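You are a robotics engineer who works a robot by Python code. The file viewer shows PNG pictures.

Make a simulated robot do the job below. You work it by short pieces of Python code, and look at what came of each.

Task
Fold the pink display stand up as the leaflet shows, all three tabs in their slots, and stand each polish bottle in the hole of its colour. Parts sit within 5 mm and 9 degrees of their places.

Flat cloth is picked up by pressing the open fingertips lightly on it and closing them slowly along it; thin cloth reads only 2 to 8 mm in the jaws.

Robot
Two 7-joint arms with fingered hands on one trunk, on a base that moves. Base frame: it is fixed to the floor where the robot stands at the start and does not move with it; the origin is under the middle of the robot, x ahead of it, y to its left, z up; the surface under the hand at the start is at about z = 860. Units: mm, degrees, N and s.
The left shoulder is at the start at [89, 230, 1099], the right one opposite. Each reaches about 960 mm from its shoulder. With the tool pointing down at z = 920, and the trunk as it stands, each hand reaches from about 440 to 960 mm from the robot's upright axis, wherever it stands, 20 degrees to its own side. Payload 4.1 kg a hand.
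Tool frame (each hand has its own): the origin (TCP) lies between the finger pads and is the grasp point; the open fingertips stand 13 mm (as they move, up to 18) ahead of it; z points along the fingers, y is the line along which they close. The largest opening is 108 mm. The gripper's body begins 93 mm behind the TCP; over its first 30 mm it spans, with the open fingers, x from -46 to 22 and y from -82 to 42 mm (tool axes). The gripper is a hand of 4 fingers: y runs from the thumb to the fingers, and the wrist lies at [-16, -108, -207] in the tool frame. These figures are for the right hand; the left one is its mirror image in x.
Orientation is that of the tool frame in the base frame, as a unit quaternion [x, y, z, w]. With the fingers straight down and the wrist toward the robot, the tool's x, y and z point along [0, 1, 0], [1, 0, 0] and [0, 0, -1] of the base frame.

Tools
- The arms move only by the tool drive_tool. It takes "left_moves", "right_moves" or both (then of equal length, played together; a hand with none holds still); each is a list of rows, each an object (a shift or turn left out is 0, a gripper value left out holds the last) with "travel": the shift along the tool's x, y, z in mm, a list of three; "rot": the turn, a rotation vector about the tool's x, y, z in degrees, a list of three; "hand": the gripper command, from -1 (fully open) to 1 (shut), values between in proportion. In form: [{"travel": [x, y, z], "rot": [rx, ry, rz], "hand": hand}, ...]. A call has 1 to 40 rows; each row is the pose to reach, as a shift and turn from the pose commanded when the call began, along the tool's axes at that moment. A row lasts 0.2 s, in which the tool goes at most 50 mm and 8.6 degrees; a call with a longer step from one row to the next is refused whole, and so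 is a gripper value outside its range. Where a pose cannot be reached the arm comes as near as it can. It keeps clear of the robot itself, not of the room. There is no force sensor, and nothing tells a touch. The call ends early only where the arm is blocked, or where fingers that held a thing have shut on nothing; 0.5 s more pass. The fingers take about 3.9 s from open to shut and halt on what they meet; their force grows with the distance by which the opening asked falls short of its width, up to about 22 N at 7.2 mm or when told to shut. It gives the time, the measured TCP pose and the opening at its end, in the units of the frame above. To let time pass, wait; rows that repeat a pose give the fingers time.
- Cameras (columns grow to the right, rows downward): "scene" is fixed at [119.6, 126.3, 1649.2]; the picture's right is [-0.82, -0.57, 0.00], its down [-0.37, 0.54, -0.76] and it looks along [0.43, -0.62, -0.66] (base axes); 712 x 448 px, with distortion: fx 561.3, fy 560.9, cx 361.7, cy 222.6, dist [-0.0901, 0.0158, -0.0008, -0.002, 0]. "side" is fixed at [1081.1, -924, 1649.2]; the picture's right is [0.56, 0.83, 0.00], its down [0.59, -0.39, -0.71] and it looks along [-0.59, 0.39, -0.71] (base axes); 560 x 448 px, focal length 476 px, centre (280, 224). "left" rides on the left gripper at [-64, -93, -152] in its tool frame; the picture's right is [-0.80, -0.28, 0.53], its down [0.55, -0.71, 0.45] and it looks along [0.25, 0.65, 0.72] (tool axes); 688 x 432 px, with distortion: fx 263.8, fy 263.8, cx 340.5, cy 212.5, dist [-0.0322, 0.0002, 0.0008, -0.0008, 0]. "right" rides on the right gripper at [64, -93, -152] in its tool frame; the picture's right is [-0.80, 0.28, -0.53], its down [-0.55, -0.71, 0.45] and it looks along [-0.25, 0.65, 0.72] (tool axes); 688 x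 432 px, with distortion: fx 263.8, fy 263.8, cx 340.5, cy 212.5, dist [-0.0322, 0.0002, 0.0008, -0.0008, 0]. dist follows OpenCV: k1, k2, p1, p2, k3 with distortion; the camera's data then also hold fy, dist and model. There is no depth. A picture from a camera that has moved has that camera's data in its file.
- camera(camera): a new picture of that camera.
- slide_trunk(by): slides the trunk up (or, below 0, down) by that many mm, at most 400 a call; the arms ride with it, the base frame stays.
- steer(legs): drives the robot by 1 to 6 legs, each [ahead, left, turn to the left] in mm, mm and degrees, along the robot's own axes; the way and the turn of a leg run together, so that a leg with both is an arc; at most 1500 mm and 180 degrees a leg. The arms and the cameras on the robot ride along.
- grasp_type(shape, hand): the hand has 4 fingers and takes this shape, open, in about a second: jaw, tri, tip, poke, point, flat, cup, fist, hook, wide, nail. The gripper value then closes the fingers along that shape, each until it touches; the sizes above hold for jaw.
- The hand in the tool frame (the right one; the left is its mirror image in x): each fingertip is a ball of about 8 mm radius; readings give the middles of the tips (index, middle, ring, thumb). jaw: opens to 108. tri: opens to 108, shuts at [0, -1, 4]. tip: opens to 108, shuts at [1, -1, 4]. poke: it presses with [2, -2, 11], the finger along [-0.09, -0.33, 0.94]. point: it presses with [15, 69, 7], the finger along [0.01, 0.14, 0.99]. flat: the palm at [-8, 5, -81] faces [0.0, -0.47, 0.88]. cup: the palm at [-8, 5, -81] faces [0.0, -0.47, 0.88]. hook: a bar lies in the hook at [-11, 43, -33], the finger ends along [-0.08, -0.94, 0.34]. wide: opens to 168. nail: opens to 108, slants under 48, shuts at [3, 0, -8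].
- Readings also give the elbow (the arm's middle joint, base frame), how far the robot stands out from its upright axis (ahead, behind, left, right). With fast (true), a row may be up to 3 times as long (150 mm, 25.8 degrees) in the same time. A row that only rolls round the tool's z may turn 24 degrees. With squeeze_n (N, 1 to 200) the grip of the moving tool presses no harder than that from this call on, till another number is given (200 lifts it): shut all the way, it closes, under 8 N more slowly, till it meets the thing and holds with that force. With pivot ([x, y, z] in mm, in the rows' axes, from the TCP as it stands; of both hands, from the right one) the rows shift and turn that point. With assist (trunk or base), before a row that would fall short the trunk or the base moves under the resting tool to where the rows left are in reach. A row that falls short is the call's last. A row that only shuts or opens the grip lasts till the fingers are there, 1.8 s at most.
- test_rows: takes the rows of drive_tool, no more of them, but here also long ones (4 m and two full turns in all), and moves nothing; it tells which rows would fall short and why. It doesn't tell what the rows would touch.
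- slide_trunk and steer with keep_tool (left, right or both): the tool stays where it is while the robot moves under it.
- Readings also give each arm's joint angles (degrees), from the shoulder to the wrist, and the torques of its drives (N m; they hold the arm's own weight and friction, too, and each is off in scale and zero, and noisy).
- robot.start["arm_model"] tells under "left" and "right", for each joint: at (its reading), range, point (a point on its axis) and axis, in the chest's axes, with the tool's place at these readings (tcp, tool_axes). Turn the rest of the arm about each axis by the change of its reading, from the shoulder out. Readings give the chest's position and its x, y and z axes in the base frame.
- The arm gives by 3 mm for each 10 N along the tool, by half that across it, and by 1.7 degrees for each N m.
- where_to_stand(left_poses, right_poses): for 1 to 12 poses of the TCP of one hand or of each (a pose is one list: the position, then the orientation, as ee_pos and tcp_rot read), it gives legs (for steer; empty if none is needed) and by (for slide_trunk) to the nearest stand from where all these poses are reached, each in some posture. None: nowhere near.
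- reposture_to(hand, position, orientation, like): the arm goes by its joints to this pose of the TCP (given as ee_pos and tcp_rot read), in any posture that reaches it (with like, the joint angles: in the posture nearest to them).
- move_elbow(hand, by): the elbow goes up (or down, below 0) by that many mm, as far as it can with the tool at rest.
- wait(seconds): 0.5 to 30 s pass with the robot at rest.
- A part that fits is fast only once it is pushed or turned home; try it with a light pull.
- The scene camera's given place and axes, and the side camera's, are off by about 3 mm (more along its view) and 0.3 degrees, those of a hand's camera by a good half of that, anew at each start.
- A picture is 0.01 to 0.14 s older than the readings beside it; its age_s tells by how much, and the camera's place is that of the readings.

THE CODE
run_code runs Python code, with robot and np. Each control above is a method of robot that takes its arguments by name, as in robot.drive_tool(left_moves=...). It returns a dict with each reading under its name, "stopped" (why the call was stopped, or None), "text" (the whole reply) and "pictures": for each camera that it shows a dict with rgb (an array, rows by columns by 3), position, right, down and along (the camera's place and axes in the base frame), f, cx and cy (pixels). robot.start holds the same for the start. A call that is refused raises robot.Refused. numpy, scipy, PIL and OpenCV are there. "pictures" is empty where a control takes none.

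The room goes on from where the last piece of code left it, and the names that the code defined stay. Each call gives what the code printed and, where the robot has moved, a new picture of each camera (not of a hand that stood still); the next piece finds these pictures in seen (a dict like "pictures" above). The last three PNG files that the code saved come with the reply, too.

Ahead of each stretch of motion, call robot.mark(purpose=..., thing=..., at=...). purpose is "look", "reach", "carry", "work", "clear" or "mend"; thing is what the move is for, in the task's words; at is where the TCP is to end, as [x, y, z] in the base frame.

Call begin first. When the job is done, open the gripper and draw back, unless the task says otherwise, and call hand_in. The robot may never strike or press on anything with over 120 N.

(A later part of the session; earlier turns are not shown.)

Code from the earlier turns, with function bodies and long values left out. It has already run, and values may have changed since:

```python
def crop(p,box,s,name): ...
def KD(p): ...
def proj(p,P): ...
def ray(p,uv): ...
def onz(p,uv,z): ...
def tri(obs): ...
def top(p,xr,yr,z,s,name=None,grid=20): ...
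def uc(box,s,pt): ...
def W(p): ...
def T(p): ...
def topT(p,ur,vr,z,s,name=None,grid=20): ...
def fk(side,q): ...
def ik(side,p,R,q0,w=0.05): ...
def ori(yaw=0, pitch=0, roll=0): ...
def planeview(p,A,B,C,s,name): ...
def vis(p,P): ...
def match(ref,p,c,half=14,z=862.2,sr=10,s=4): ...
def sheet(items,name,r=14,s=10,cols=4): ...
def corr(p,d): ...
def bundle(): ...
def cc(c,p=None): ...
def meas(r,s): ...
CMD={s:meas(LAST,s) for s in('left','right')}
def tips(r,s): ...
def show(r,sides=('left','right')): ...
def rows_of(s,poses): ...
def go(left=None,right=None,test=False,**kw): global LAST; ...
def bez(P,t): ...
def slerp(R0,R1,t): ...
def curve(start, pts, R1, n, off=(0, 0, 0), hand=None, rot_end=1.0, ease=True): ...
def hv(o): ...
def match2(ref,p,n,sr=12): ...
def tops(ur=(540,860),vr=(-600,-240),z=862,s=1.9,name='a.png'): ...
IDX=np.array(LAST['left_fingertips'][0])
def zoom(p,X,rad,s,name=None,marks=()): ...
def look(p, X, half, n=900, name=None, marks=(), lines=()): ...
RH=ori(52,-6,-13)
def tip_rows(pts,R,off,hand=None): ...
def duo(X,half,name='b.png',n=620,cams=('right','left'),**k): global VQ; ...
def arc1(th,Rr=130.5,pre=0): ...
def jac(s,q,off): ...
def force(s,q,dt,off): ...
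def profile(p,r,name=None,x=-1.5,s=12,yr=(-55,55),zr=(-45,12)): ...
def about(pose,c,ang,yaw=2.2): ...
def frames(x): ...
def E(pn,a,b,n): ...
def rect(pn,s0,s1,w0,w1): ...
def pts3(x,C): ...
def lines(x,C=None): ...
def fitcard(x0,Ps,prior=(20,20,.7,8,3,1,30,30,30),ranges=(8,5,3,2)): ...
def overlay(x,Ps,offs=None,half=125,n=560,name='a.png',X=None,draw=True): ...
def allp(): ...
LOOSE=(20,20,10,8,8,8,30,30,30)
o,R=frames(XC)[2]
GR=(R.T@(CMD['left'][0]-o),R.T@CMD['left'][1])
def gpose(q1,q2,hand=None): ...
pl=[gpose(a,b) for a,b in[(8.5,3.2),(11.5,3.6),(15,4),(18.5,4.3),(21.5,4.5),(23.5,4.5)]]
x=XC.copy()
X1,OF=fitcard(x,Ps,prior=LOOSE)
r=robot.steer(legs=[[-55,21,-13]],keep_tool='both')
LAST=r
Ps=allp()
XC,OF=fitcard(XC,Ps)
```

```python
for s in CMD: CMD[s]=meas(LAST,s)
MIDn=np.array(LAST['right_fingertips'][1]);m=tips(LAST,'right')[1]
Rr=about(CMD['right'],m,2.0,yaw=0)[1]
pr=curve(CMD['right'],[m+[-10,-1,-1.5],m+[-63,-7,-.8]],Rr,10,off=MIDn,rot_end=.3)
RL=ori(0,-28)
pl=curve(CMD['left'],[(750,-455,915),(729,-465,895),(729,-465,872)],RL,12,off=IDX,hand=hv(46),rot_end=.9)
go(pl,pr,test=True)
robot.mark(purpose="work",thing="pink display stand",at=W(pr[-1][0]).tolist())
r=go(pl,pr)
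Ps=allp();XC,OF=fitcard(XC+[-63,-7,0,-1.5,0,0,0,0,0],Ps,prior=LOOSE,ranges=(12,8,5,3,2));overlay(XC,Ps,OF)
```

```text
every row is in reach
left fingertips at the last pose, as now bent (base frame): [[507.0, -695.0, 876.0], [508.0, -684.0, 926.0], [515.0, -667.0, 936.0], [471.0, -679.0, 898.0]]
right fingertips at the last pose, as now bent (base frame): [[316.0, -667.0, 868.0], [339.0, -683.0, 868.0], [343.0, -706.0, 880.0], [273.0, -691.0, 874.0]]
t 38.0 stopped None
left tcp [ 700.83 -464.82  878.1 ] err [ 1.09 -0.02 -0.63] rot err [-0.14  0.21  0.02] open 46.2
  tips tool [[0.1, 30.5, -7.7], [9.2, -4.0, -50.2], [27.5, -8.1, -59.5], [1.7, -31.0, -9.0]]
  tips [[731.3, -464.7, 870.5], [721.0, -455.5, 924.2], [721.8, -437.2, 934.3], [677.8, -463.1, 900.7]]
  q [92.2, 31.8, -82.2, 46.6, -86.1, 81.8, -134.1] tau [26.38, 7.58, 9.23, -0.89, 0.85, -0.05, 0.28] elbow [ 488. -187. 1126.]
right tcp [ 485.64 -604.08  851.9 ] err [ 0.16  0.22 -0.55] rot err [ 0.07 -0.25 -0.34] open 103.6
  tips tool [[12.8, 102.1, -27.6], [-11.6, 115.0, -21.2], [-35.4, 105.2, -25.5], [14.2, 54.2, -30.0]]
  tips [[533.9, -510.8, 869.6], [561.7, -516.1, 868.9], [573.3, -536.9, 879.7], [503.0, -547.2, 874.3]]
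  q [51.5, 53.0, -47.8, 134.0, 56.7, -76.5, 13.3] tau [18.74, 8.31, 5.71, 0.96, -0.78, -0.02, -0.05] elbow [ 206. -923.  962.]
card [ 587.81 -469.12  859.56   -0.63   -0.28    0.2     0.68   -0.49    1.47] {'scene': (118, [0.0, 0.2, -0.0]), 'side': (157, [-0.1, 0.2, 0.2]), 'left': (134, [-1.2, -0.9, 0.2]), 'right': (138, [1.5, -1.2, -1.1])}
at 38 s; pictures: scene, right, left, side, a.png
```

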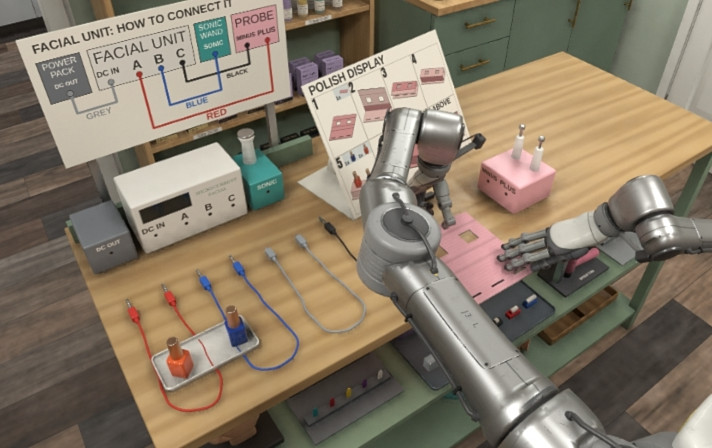

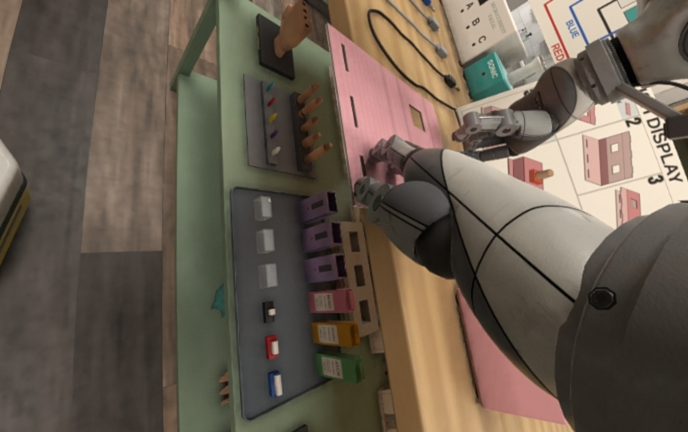

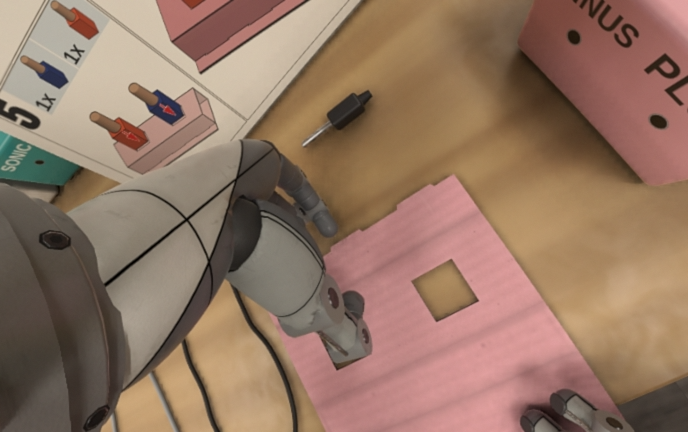

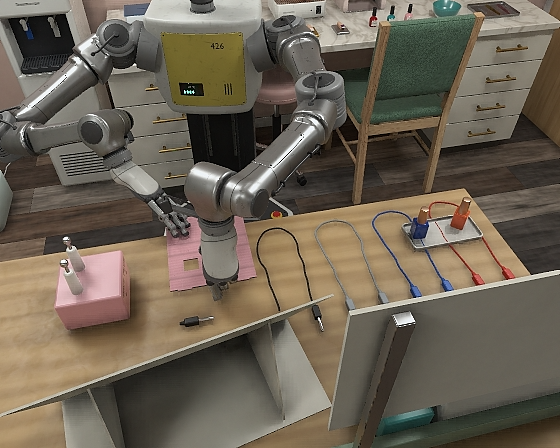

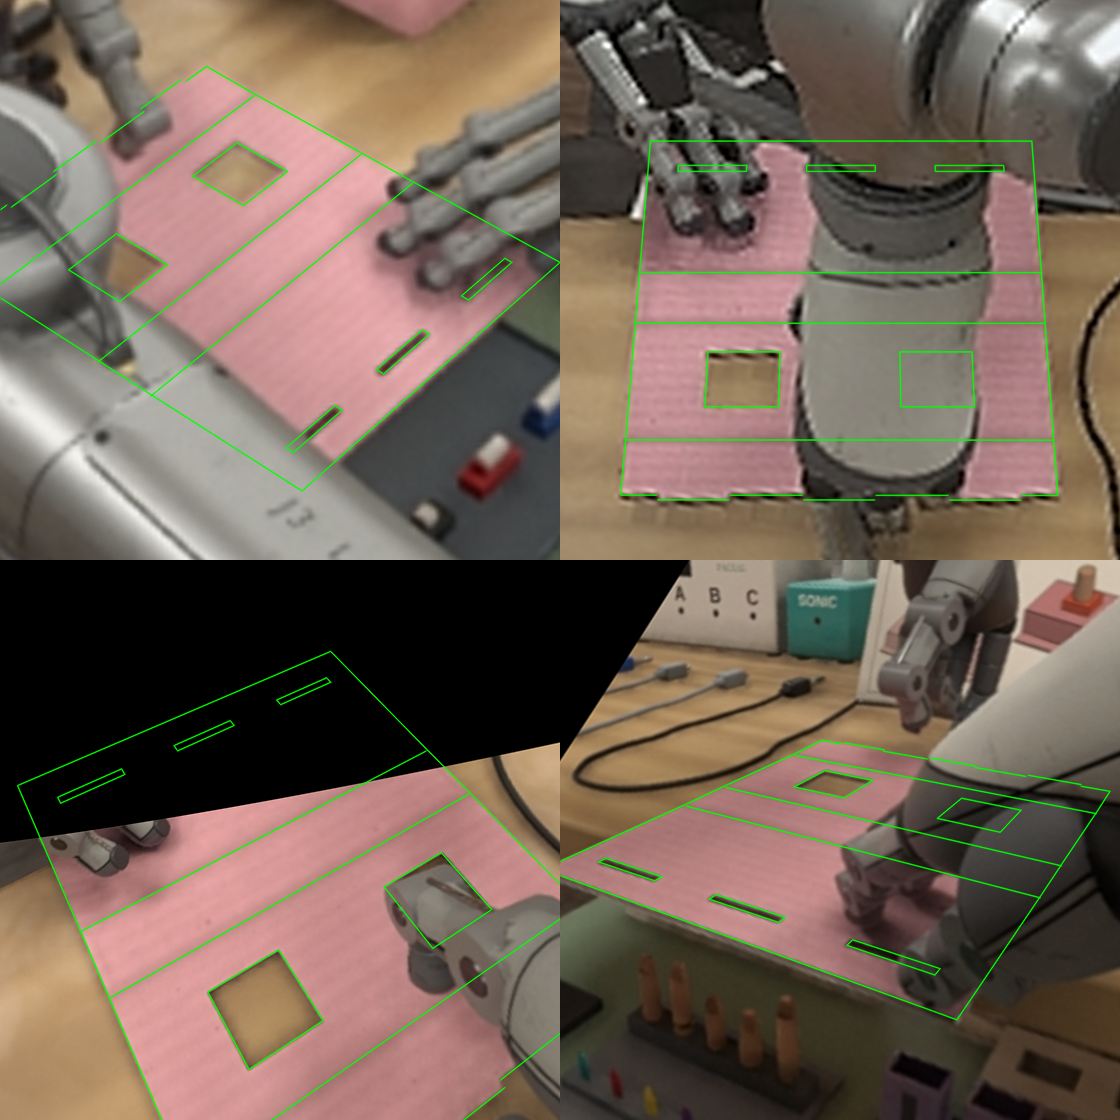

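```python
RFLAT=CMD['right']
pr=[about(RFLAT,(548,-510,859.5),t,yaw=0) for t in(1,3,5.5,8,10,11)]
robot.mark(purpose="work",thing="pink display stand",at=W(pr[-1][0]).tolist())
r=go(right=pr)
Ps=allp()
best=None
for t in(6,9,12):
    x,o=fitcard(XC+[-.5,0,40*np.sin(np.radians(t)),0,t,0,0,0,0],Ps,prior=LOOSE,ranges=(12,8,5,3,2))
    if t==9:X1,OF=x,o
overlay(X1,Ps,OF)
```

```text
t 39.7 stopped None
right tcp [ 488.73 -604.61  840.6 ] err [ 0.76 -0.31 -0.05] rot err [ 0.16 -0.4  -0.03] open 103.6
  tips tool [[13.2, 103.9, -26.3], [-11.4, 115.0, -20.5], [-35.4, 105.2, -25.5], [14.2, 54.2, -30.0]]
  tips [[533.4, -509.7, 866.1], [559.7, -516.3, 871.3], [569.0, -537.0, 884.8], [501.1, -547.6, 865.9]]
  q [44.0, 52.8, -49.2, 137.8, 39.2, -71.3, 12.8] tau [18.39, 7.12, 5.49, 2.49, -0.91, 0.36, 0.0] elbow [ 173. -926.  925.]
card [ 586.62 -468.74  868.25   -0.73   12.01    0.41    0.33   -0.72    1.93] {'scene': (131, [0.1, 0.1, 0.1]), 'side': (161, [0.0, -0.0, 0.1]), 'left': (142, [-1.0, -0.8, -0.9]), 'right': (135, [0.4, 0.1, -0.1])}
card [ 586.62 -468.73  868.24   -0.73   12.01    0.41    0.36   -0.73    1.94] {'scene': (131, [0.1, 0.1, 0.1]), 'side': (161, [0.0, -0.0, 0.1]), 'left': (142, [-1.0, -0.8, -0.9]), 'right': (135, [0.4, 0.1, -0.1])}
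card [ 586.64 -468.73  868.21   -0.73   12.      0.41    0.41   -0.74    1.87] {'scene': (131, [0.1, 0.1, 0.1]), 'side': (161, [0.0, -0.0, 0.1]), 'left': (142, [-1.0, -0.9, -0.9]), 'right': (135, [0.4, 0.2, -0.1])}
at 40 s; pictures: scene, right, side, a.png
```

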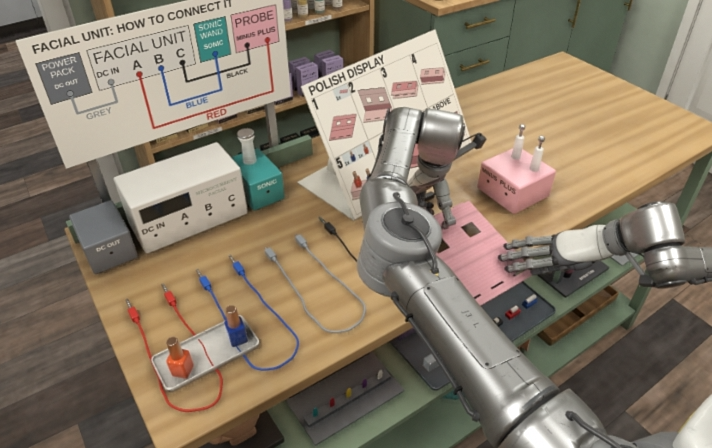

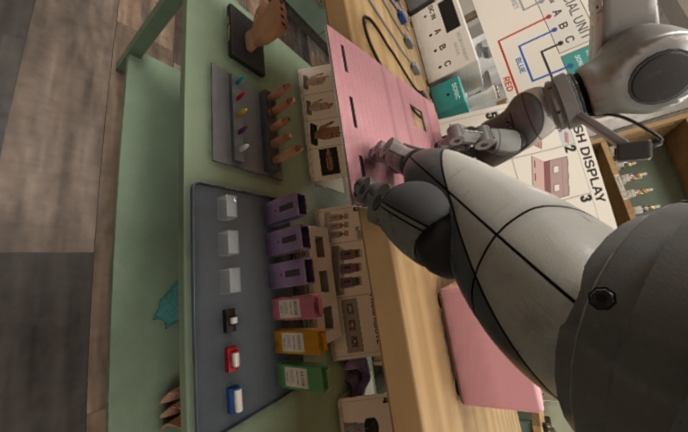

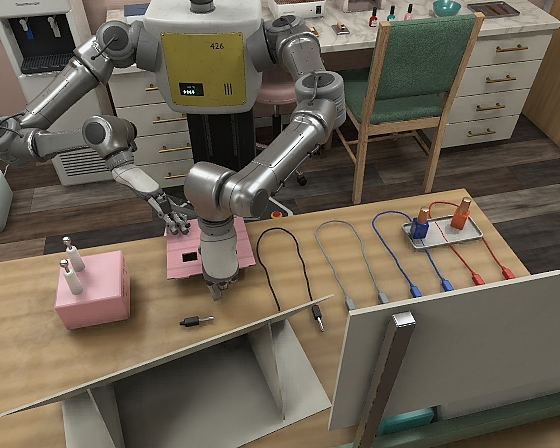

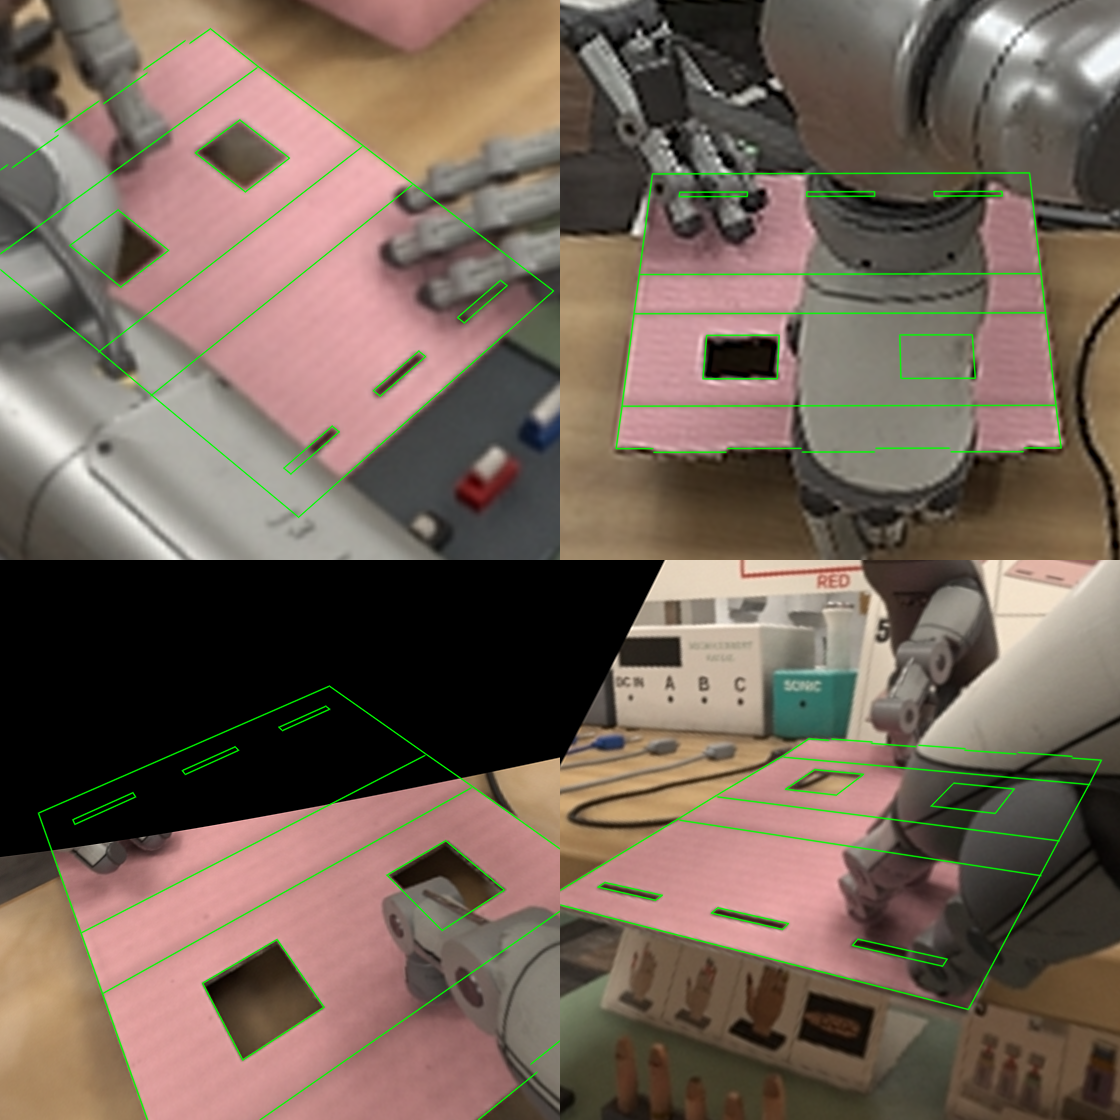

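```python
CMD['left']=(meas(LAST,'left')[0],CMD['left'][1]);IDX=np.array(LAST['left_fingertips'][0])
pl=curve(CMD['left'],[(720,-467,875),(703.5,-468,876),(703.5,-468,881)],RL,5,off=IDX)
robot.mark(purpose="reach",thing="pink display stand",at=W(pl[-1][0]).tolist())
r=go(pl)
Ps=allp();X1,OF=fitcard(X1,Ps,prior=LOOSE)
duo(tips(r,'left')[0],45,cams=('side','left'),n=600)
if 9<X1[4]<16:
    pr=curve(CMD['right'],[RFLAT[0]+RFLAT[1]@MIDn+[52,0,-3.2]],slerp(RFLAT[1],RH,.5),10,off=MIDn,rot_end=.8)
    pl=curve(CMD['left'],[(753,-468,882)],RL,10,off=IDX)
    robot.mark(purpose="work",thing="pink display stand",at=W(pl[-1][0]).tolist())
    r=go(pl,pr)
    Ps=allp();XC,OF=fitcard([638,-469,860.5,0,0,0,11,6,1],Ps,prior=LOOSE,ranges=(12,8,5,3,2));overlay(XC,Ps,OF)
```

```text
t 41.0 stopped None
left tcp [ 672.92 -467.18  888.4 ] err [-0.04  0.92 -0.12] rot err [-0.17 -0.08  0.06] open 46.2
  tips tool [[0.1, 30.5, -7.7], [9.2, -4.0, -50.2], [27.5, -8.1, -59.5], [1.7, -31.0, -9.0]]
  tips [[703.5, -467.1, 880.9], [692.9, -457.8, 934.6], [693.6, -439.5, 944.7], [649.7, -465.4, 910.9]]
  q [93.0, 34.7, -82.1, 54.9, -86.3, 82.3, -128.4] tau [25.71, 6.78, 9.89, -0.91, 1.03, 0.05, 0.18] elbow [ 488. -172. 1134.]
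card [ 586.9  -469.02  866.9    -0.57   10.13    0.36   -0.24   -0.03    0.93] {'scene': (137, [-0.0, 0.2, -0.1]), 'side': (170, [-0.1, 0.2, 0.2]), 'left': (126, [-0.2, -2.0, 0.1]), 'right': (133, [1.0, -0.4, -0.6])}
t 43.5 stopped None
left tcp [ 720.97 -467.91  891.4 ] err [-1.49  0.19  1.88] rot err [-0.13  0.03 -0.05] open 46.9
  tips tool [[0.1, 30.5, -7.7], [8.7, -4.0, -51.2], [27.5, -8.1, -59.5], [1.7, -31.0, -9.0]]
  tips [[751.5, -467.8, 883.9], [741.5, -459.1, 938.5], [741.8, -440.3, 947.7], [697.8, -466.1, 913.9]]
  q [93.2, 28.5, -81.8, 37.7, -85.4, 83.0, -139.6] tau [27.47, 8.46, 7.87, -0.6, 0.77, -0.23, 0.28] elbow [ 486. -212. 1130.]
right tcp [ 536.52 -604.37  853.6 ] err [-0.19 -0.25  1.61] rot err [ 0.48 -0.79  0.38] open 103.8
  tips tool [[11.9, 103.0, -27.5], [-10.3, 115.0, -20.4], [-35.4, 105.2, -25.5], [14.2, 54.2, -30.0]]
  tips [[585.5, -510.4, 870.4], [611.2, -515.2, 868.2], [624.0, -536.4, 879.9], [553.7, -547.3, 875.5]]
  q [55.7, 49.5, -48.7, 123.8, 60.0, -74.8, 7.7] tau [20.67, 7.44, 5.95, 0.58, -1.1, -0.08, 0.16] elbow [ 235. -905.  966.]
card [ 617.99 -469.37  856.83    0.14   -7.58    0.02   13.03   -6.16   15.31] {'scene': (47, [-0.2, 0.1, -0.2]), 'side': (162, [-0.2, 0.3, 0.2]), 'left': (72, [-0.1, 0.0, -0.5]), 'right': (89, [2.2, -2.5, 0.4])}
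at 43 s; pictures: scene, right, left, side, b.png, a.png
```

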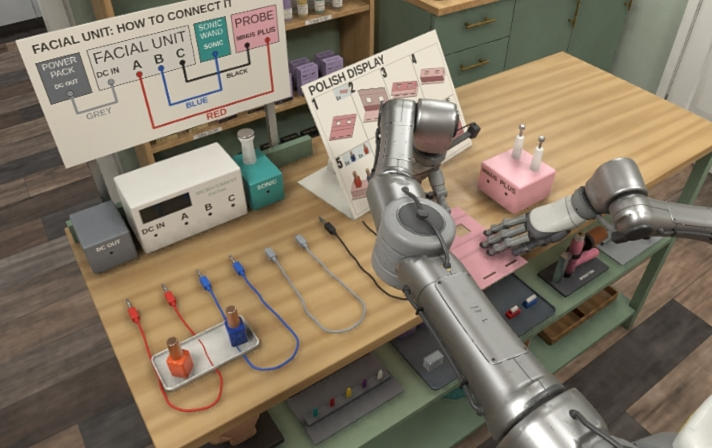

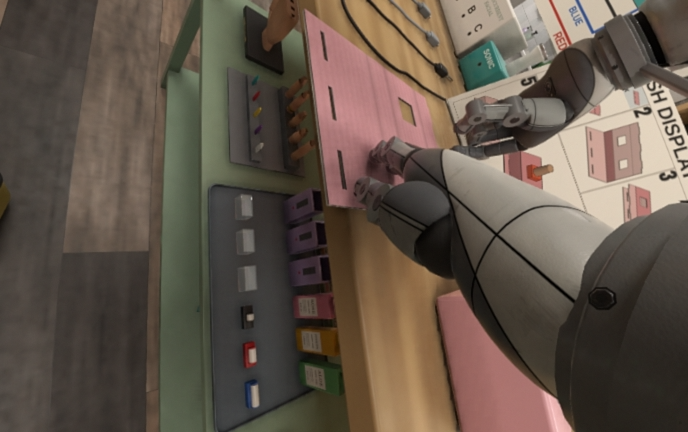

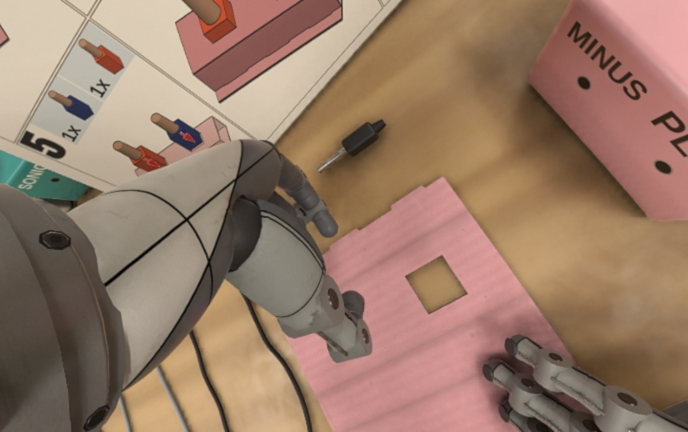

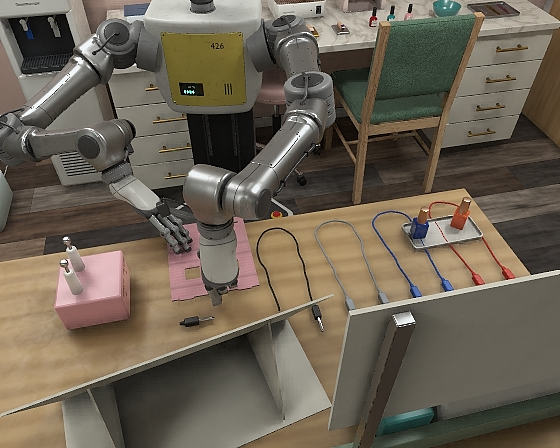

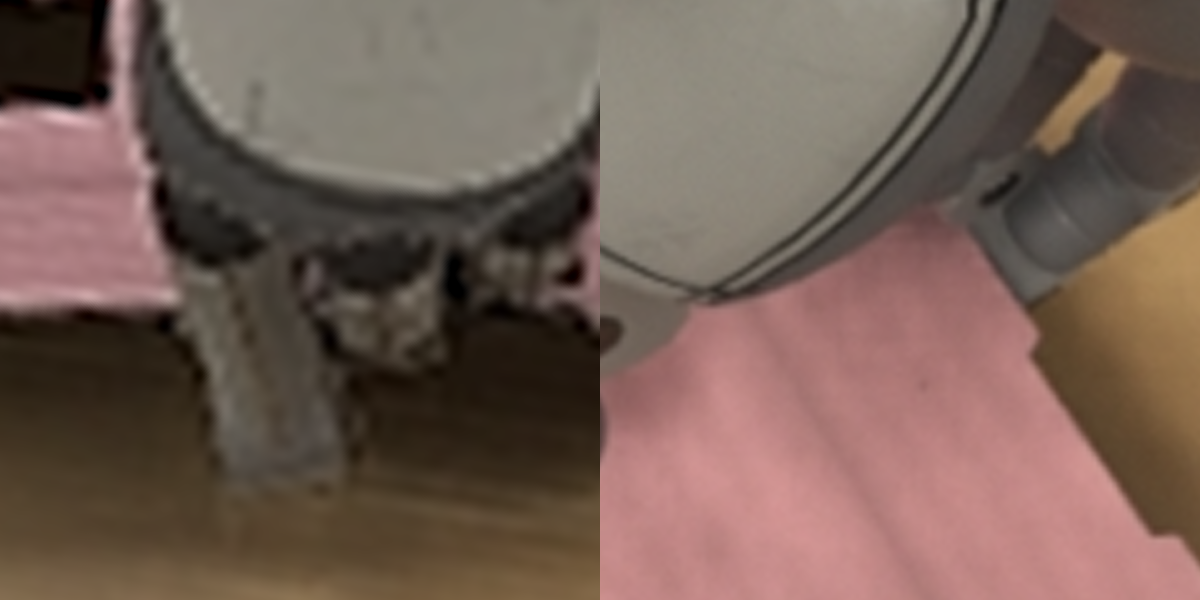

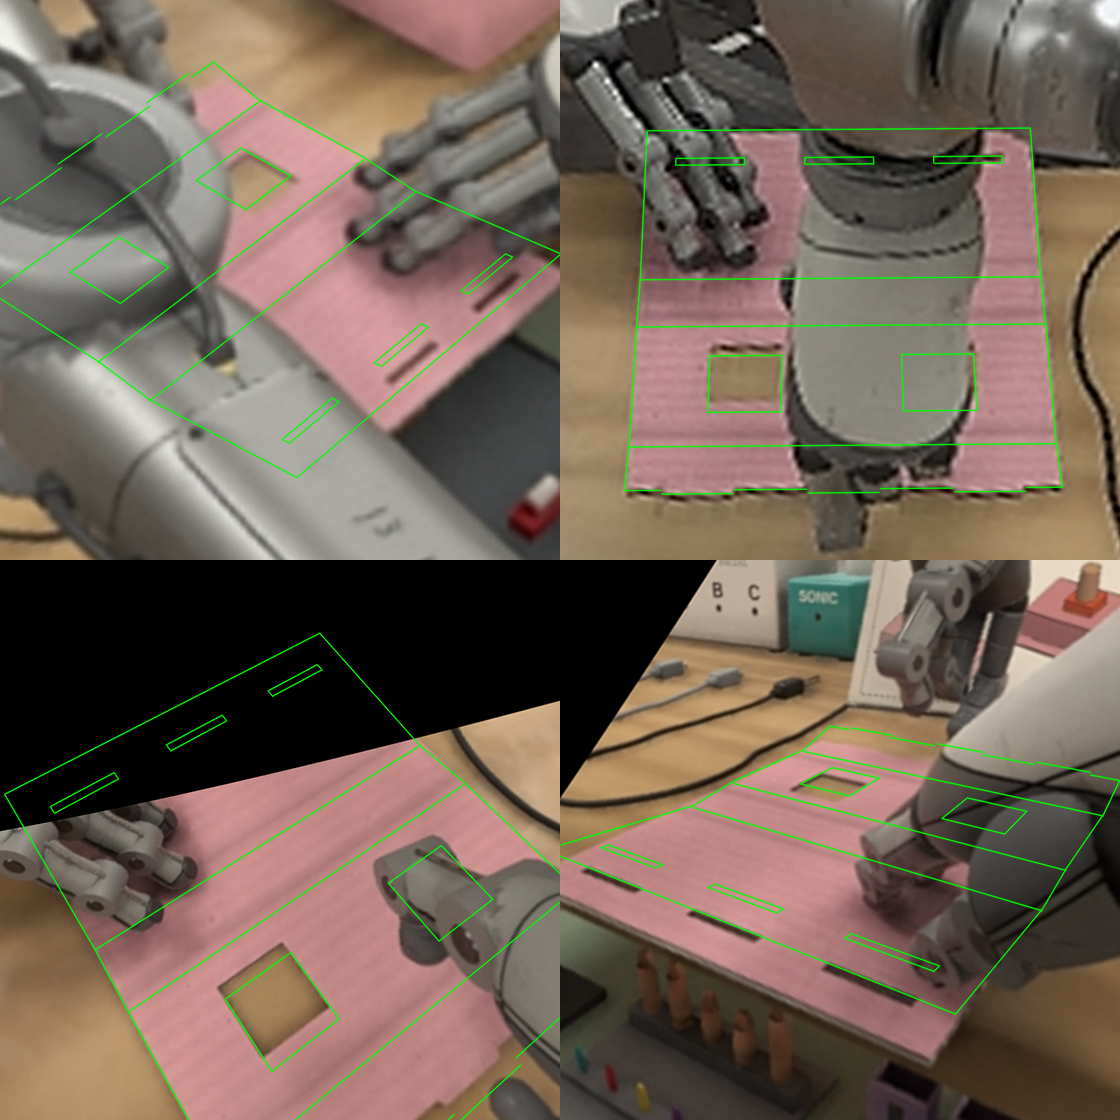

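```python
XC,OF=fitcard([614,-469,860.5,0,0,0,0,0,0],Ps,ranges=(12,8,5,3,2));overlay(XC,Ps,OF)
tops(ur=(500,780),vr=(-600,-340),s=2.4,name='b.png')
```

```text
card [ 611.45 -468.98  859.86    0.07   -0.03    0.07   -0.21    0.17    0.93] {'scene': (92, [-0.1, 0.1, -0.1]), 'side': (163, [-0.1, 0.1, 0.1]), 'left': (116, [0.3, -0.3, -1.0]), 'right': (149, [0.3, -0.6, -1.2])}
at 43 s; pictures: a.png, b.png
```

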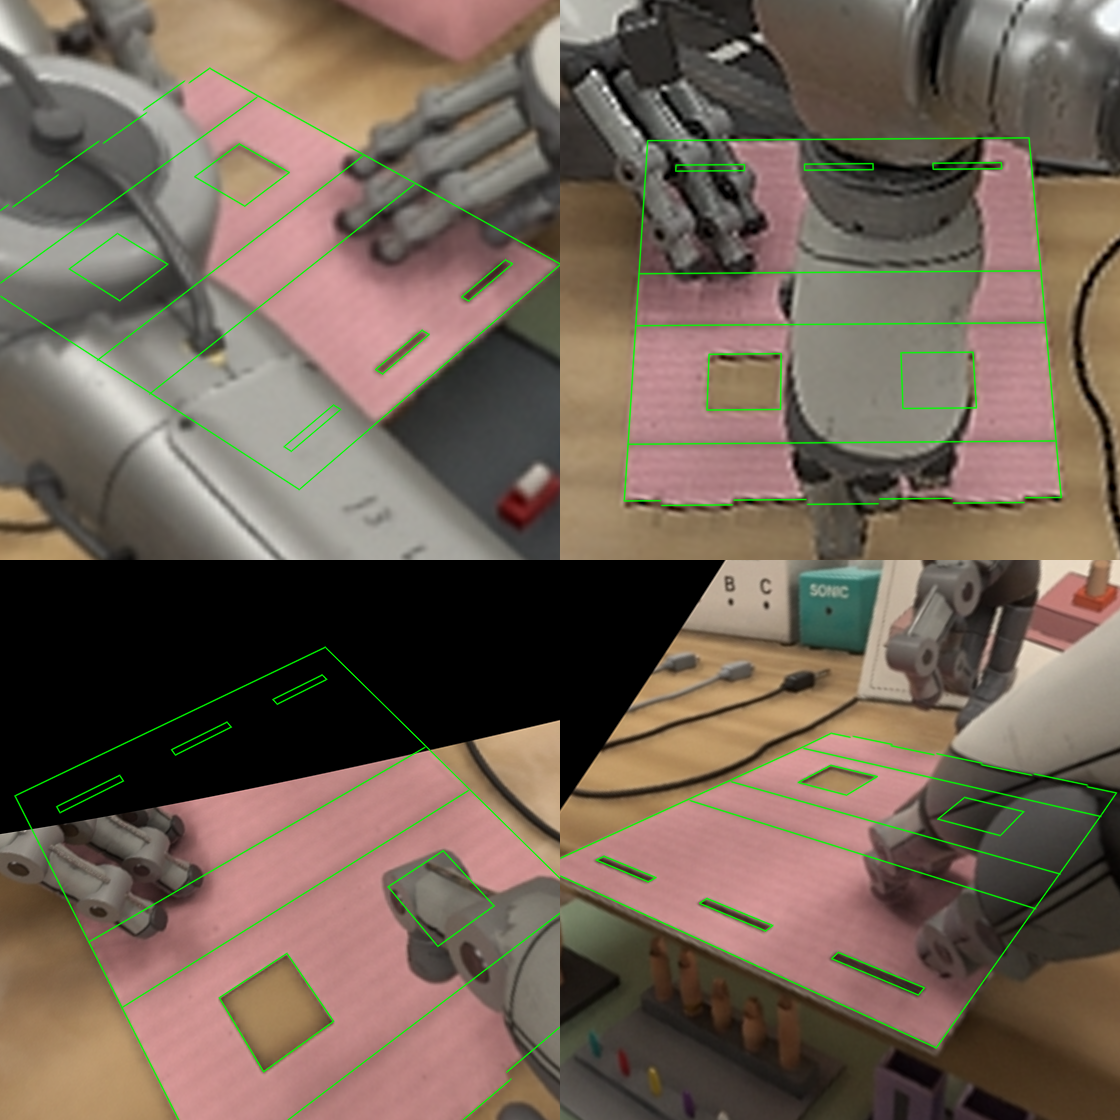

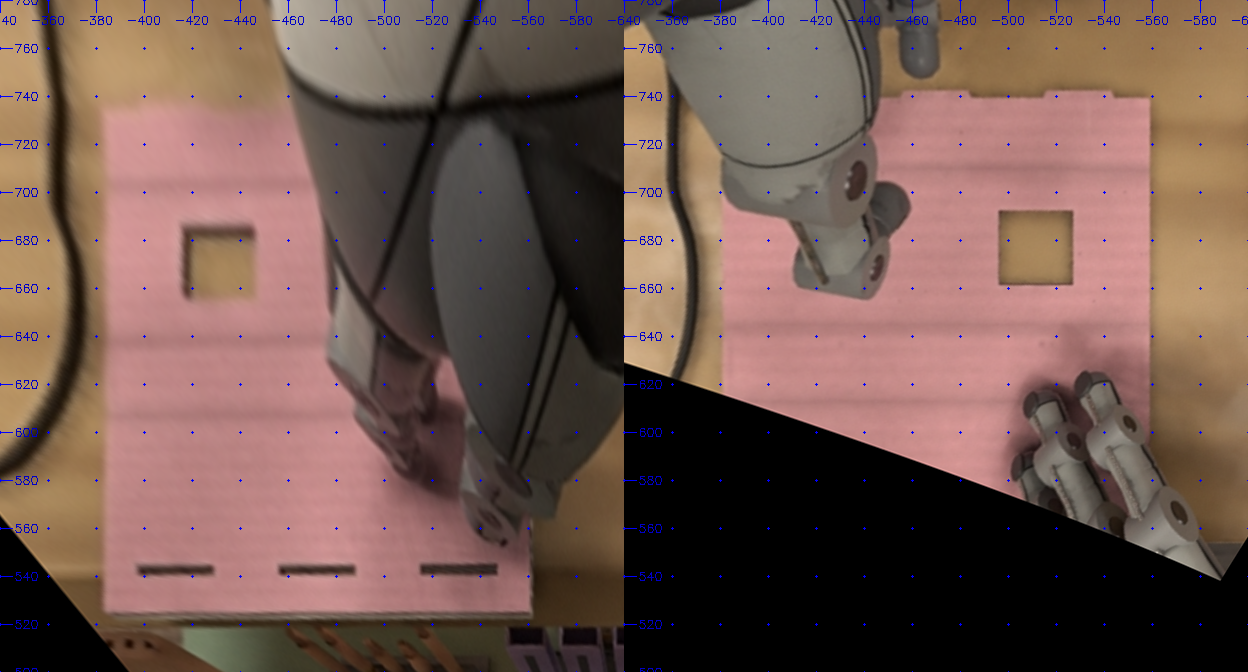

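```python
RF2=(RFLAT[0]+[1.5,0,0.3],RFLAT[1])
m0=CMD['right'][0]+CMD['right'][1]@MIDn;p2=about(RF2,(548,-510,859.5),2,yaw=0);m1=p2[0]+p2[1]@MIDn
pr=[(CMD['right'][0]+[0,0,6],CMD['right'][1],None)]
pr+=curve(pr[0],[m0+[0,0,17],m1+[0,0,14],m1+[0,0,.5]],p2[1],7,off=MIDn)
pr+=[about(RF2,(548,-510,859.5),t,yaw=0) for t in(4.5,7.5,10,11)]
pl=curve(CMD['left'],[(754,-468,877)],RL,6,off=IDX)
robot.mark(purpose="mend",thing="pink display stand",at=W(pr[-1][0]).tolist())
r=go(pl,pr)
Ps=allp()
for t in(5,11):
    X1,OF=fitcard(XC+[-1,0,64*np.sin(np.radians(t)),0,t,0,0,0,0],Ps,prior=LOOSE,ranges=(12,8,5,3,2))
overlay(X1,Ps,OF)
```

```text
t 46.4 stopped None
left tcp [ 721.77 -467.49  885.4 ] err [-1.68  0.61  0.88] rot err [-0.02 -0.05  0.02] open 47.0
  tips tool [[0.1, 30.5, -7.7], [8.7, -4.0, -51.2], [27.5, -8.1, -59.5], [1.7, -31.0, -9.0]]
  tips [[752.3, -467.4, 877.9], [742.2, -458.8, 932.5], [742.5, -440.0, 941.7], [698.6, -465.8, 907.9]]
  q [92.9, 28.3, -81.9, 37.2, -85.6, 82.6, -139.9] tau [26.69, 7.71, 7.91, -0.84, 0.83, -0.11, 0.21] elbow [ 488. -210. 1127.]
right tcp [ 489.17 -604.34  840.9 ] err [-0.23 -0.03 -0.33] rot err [ 0.19 -0.05  0.09] open 0.0
  tips tool [[11.9, 105.0, -27.4], [-10.6, 114.0, -20.8], [-35.4, 105.2, -25.5], [14.2, 54.2, -30.0]]
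  tips [[535.0, -509.0, 867.8], [558.8, -516.2, 871.1], [569.6, -536.6, 884.7], [501.6, -547.4, 866.2]]
  q [44.4, 52.9, -49.3, 137.4, 40.0, -71.2, 12.6] tau [17.28, 7.1, 6.08, 2.39, -1.06, 0.33, -0.06] elbow [ 175. -929.  925.]
card [ 610.32 -470.02  870.36    0.03   10.46    0.35    2.13   -1.79    2.56] {'scene': (94, [0.2, 0.7, -0.6]), 'side': (174, [-0.4, -0.5, 0.5]), 'left': (140, [0.4, -1.1, -0.3]), 'right': (128, [1.2, -0.4, 1.0])}
card [ 610.32 -470.03  870.37    0.02   10.43    0.35    2.21   -1.84    2.6 ] {'scene': (94, [0.2, 0.7, -0.6]), 'side': (174, [-0.4, -0.5, 0.5]), 'left': (140, [0.5, -1.0, -0.3]), 'right': (128, [1.1, -0.4, 1.0])}
at 47 s; pictures: scene, right, left, side, a.png
```

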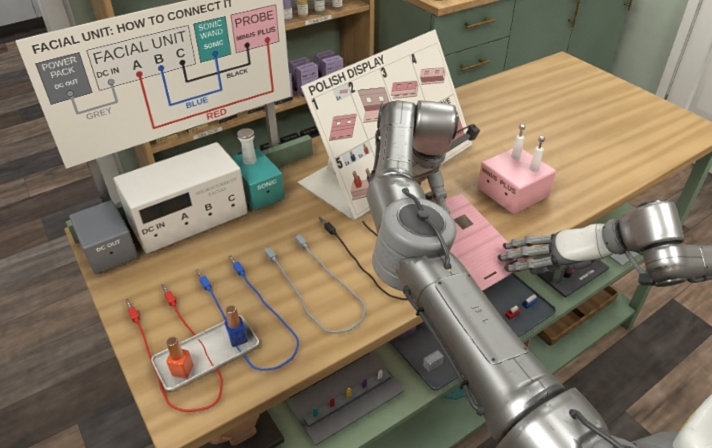

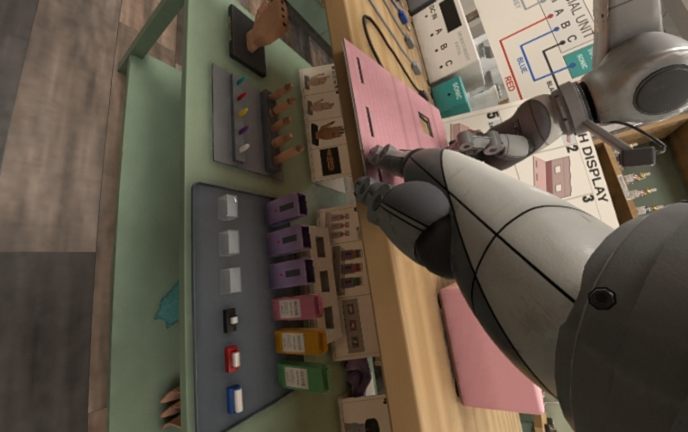

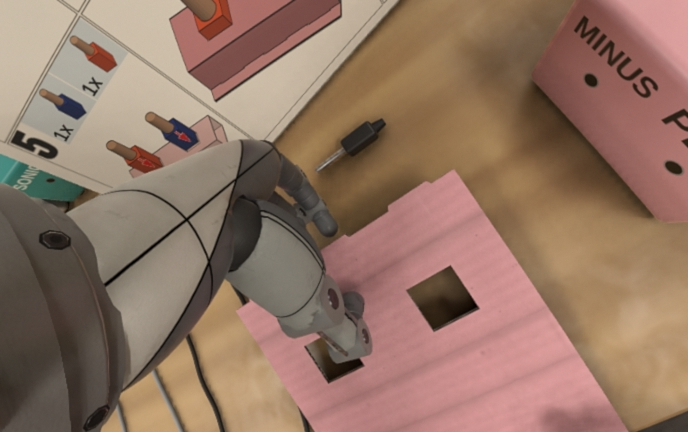

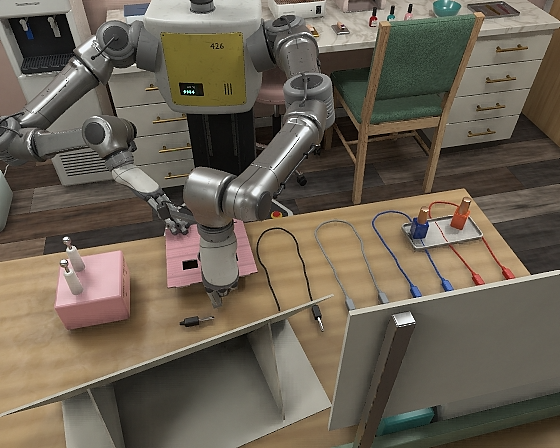

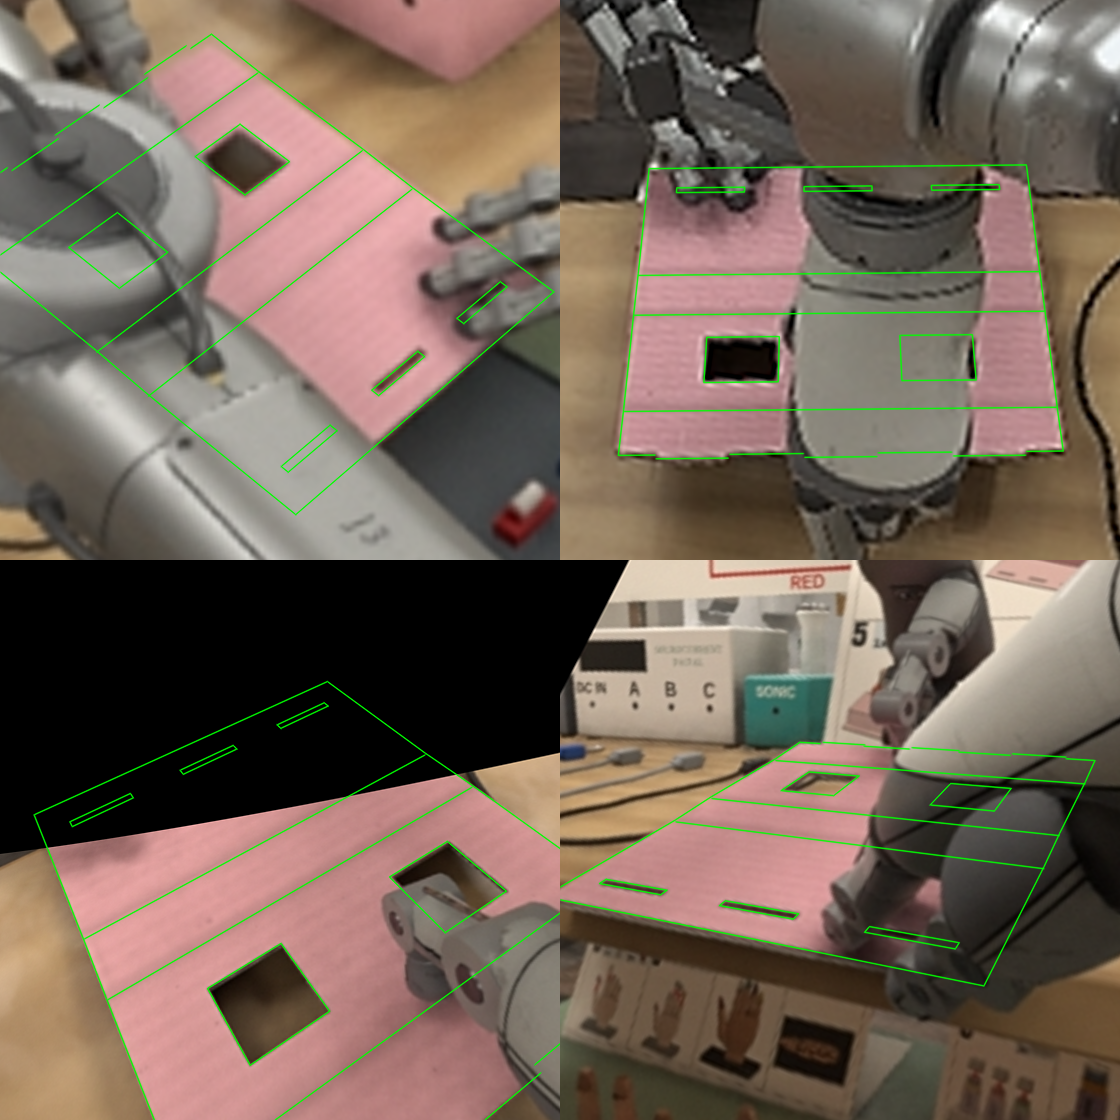

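```python
pl=curve(CMD['left'],[(742,-470,877),(727.5,-470,878),(727.5,-470,882.5)],RL,5,off=IDX)
robot.mark(purpose="reach",thing="pink display stand",at=W(pl[-1][0]).tolist())
r=go(pl)
Ps=allp();X1,OF=fitcard(X1,Ps,prior=LOOSE)
duo(tips(r,'left')[0],45,cams=('left',),n=500,name='c.png')
if 8<X1[4]<15:
    RH2=ori(52,-6,-12.5)
    m0=CMD['right'][0]+CMD['right'][1]@MIDn
    pr=curve(CMD['right'],[m0+[0,0,14],(588,-517,890),(588,-517,876)],RH2,7,off=MIDn)
    pr+=tip_rows([(588.3,-517,872),(588.6,-517,868.5),(588.6,-517,866),(588.6,-517,864.8)],RH2,MIDn)
    robot.mark(purpose="work",thing="pink display stand",at=W(pr[-1][0]).tolist())
    r=go(right=pr);show(r,('left',))
    Ps=allp();XC,OF=fitcard([611,-470,860.3,0,0,0,12,6,2],Ps,prior=LOOSE,ranges=(12,8,5,3,2));overlay(XC,Ps,OF)
    duo(tips(r,'left')[0],45,cams=('left',),n=500)
```

```text
t 48.3 stopped None
left tcp [ 697.1  -469.35  891.1 ] err [0.15 0.75 1.08] rot err [-0.16 -0.06  0.12] open 47.0
  tips tool [[0.1, 30.5, -7.7], [9.7, -3.9, -51.0], [27.5, -8.1, -59.5], [1.7, -31.0, -9.0]]
  tips [[727.7, -469.2, 883.6], [717.5, -459.5, 938.0], [717.8, -441.7, 947.4], [673.9, -467.6, 913.6]]
  q [93.2, 31.9, -81.9, 47.0, -85.9, 82.7, -133.5] tau [26.06, 7.2, 9.17, -1.02, 0.94, 0.04, 0.19] elbow [ 487. -192. 1134.]
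card [ 610.03 -469.77  869.88    0.27    9.32    0.28    0.1    -0.41    1.16] {'scene': (104, [-0.2, -0.0, -0.1]), 'side': (173, [0.0, 0.1, 0.1]), 'left': (136, [-0.3, 0.2, 0.2]), 'right': (129, [1.0, -0.7, -0.4])}
t 51.0 stopped None
right tcp [ 512.33 -604.98  855.9 ] err [ 0.95 -0.09  2.16] rot err [ 0.43 -0.86  0.11] open 0.1
  tips tool [[12.8, 104.7, -26.4], [-12.5, 116.8, -23.0], [-35.4, 105.2, -25.5], [14.2, 54.2, -30.0]]
  tips [[563.2, -509.8, 869.3], [590.8, -515.8, 870.6], [601.3, -537.7, 879.1], [530.7, -547.9, 877.0]]
  q [55.2, 51.1, -48.4, 127.6, 61.2, -76.9, 10.7] tau [18.08, 7.38, 4.89, 0.83, -0.64, 0.2, -0.12] elbow [ 225. -910.  970.]
t 51.0 stopped None
left tcp [ 696.97 -469.3   890.6 ] err [0.02 0.8  0.58] rot err [-0.07  0.12 -0.06] open 47.9
  tips tool [[0.1, 30.5, -7.7], [9.7, -3.9, -51.0], [27.5, -8.1, -59.5], [1.7, -31.0, -9.0]]
  tips [[727.5, -469.2, 883.0], [717.6, -459.6, 937.4], [717.9, -441.8, 946.9], [673.9, -467.5, 913.1]]
  q [93.1, 31.9, -81.9, 47.0, -85.9, 82.7, -133.5] tau [26.89, 7.34, 9.58, -1.23, 0.99, -0.14, 0.18] elbow [ 489. -188. 1131.]
card [ 610.84 -469.15  861.8     0.32    1.75    0.32    7.87    4.01    1.36] {'scene': (111, [-0.2, 0.1, -0.1]), 'side': (165, [0.1, 0.1, 0.1]), 'left': (125, [-0.3, 0.1, 0.2]), 'right': (148, [0.9, -0.9, -0.1])}
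at 51 s; pictures: scene, right, left, side, c.png, a.png, b.png
```

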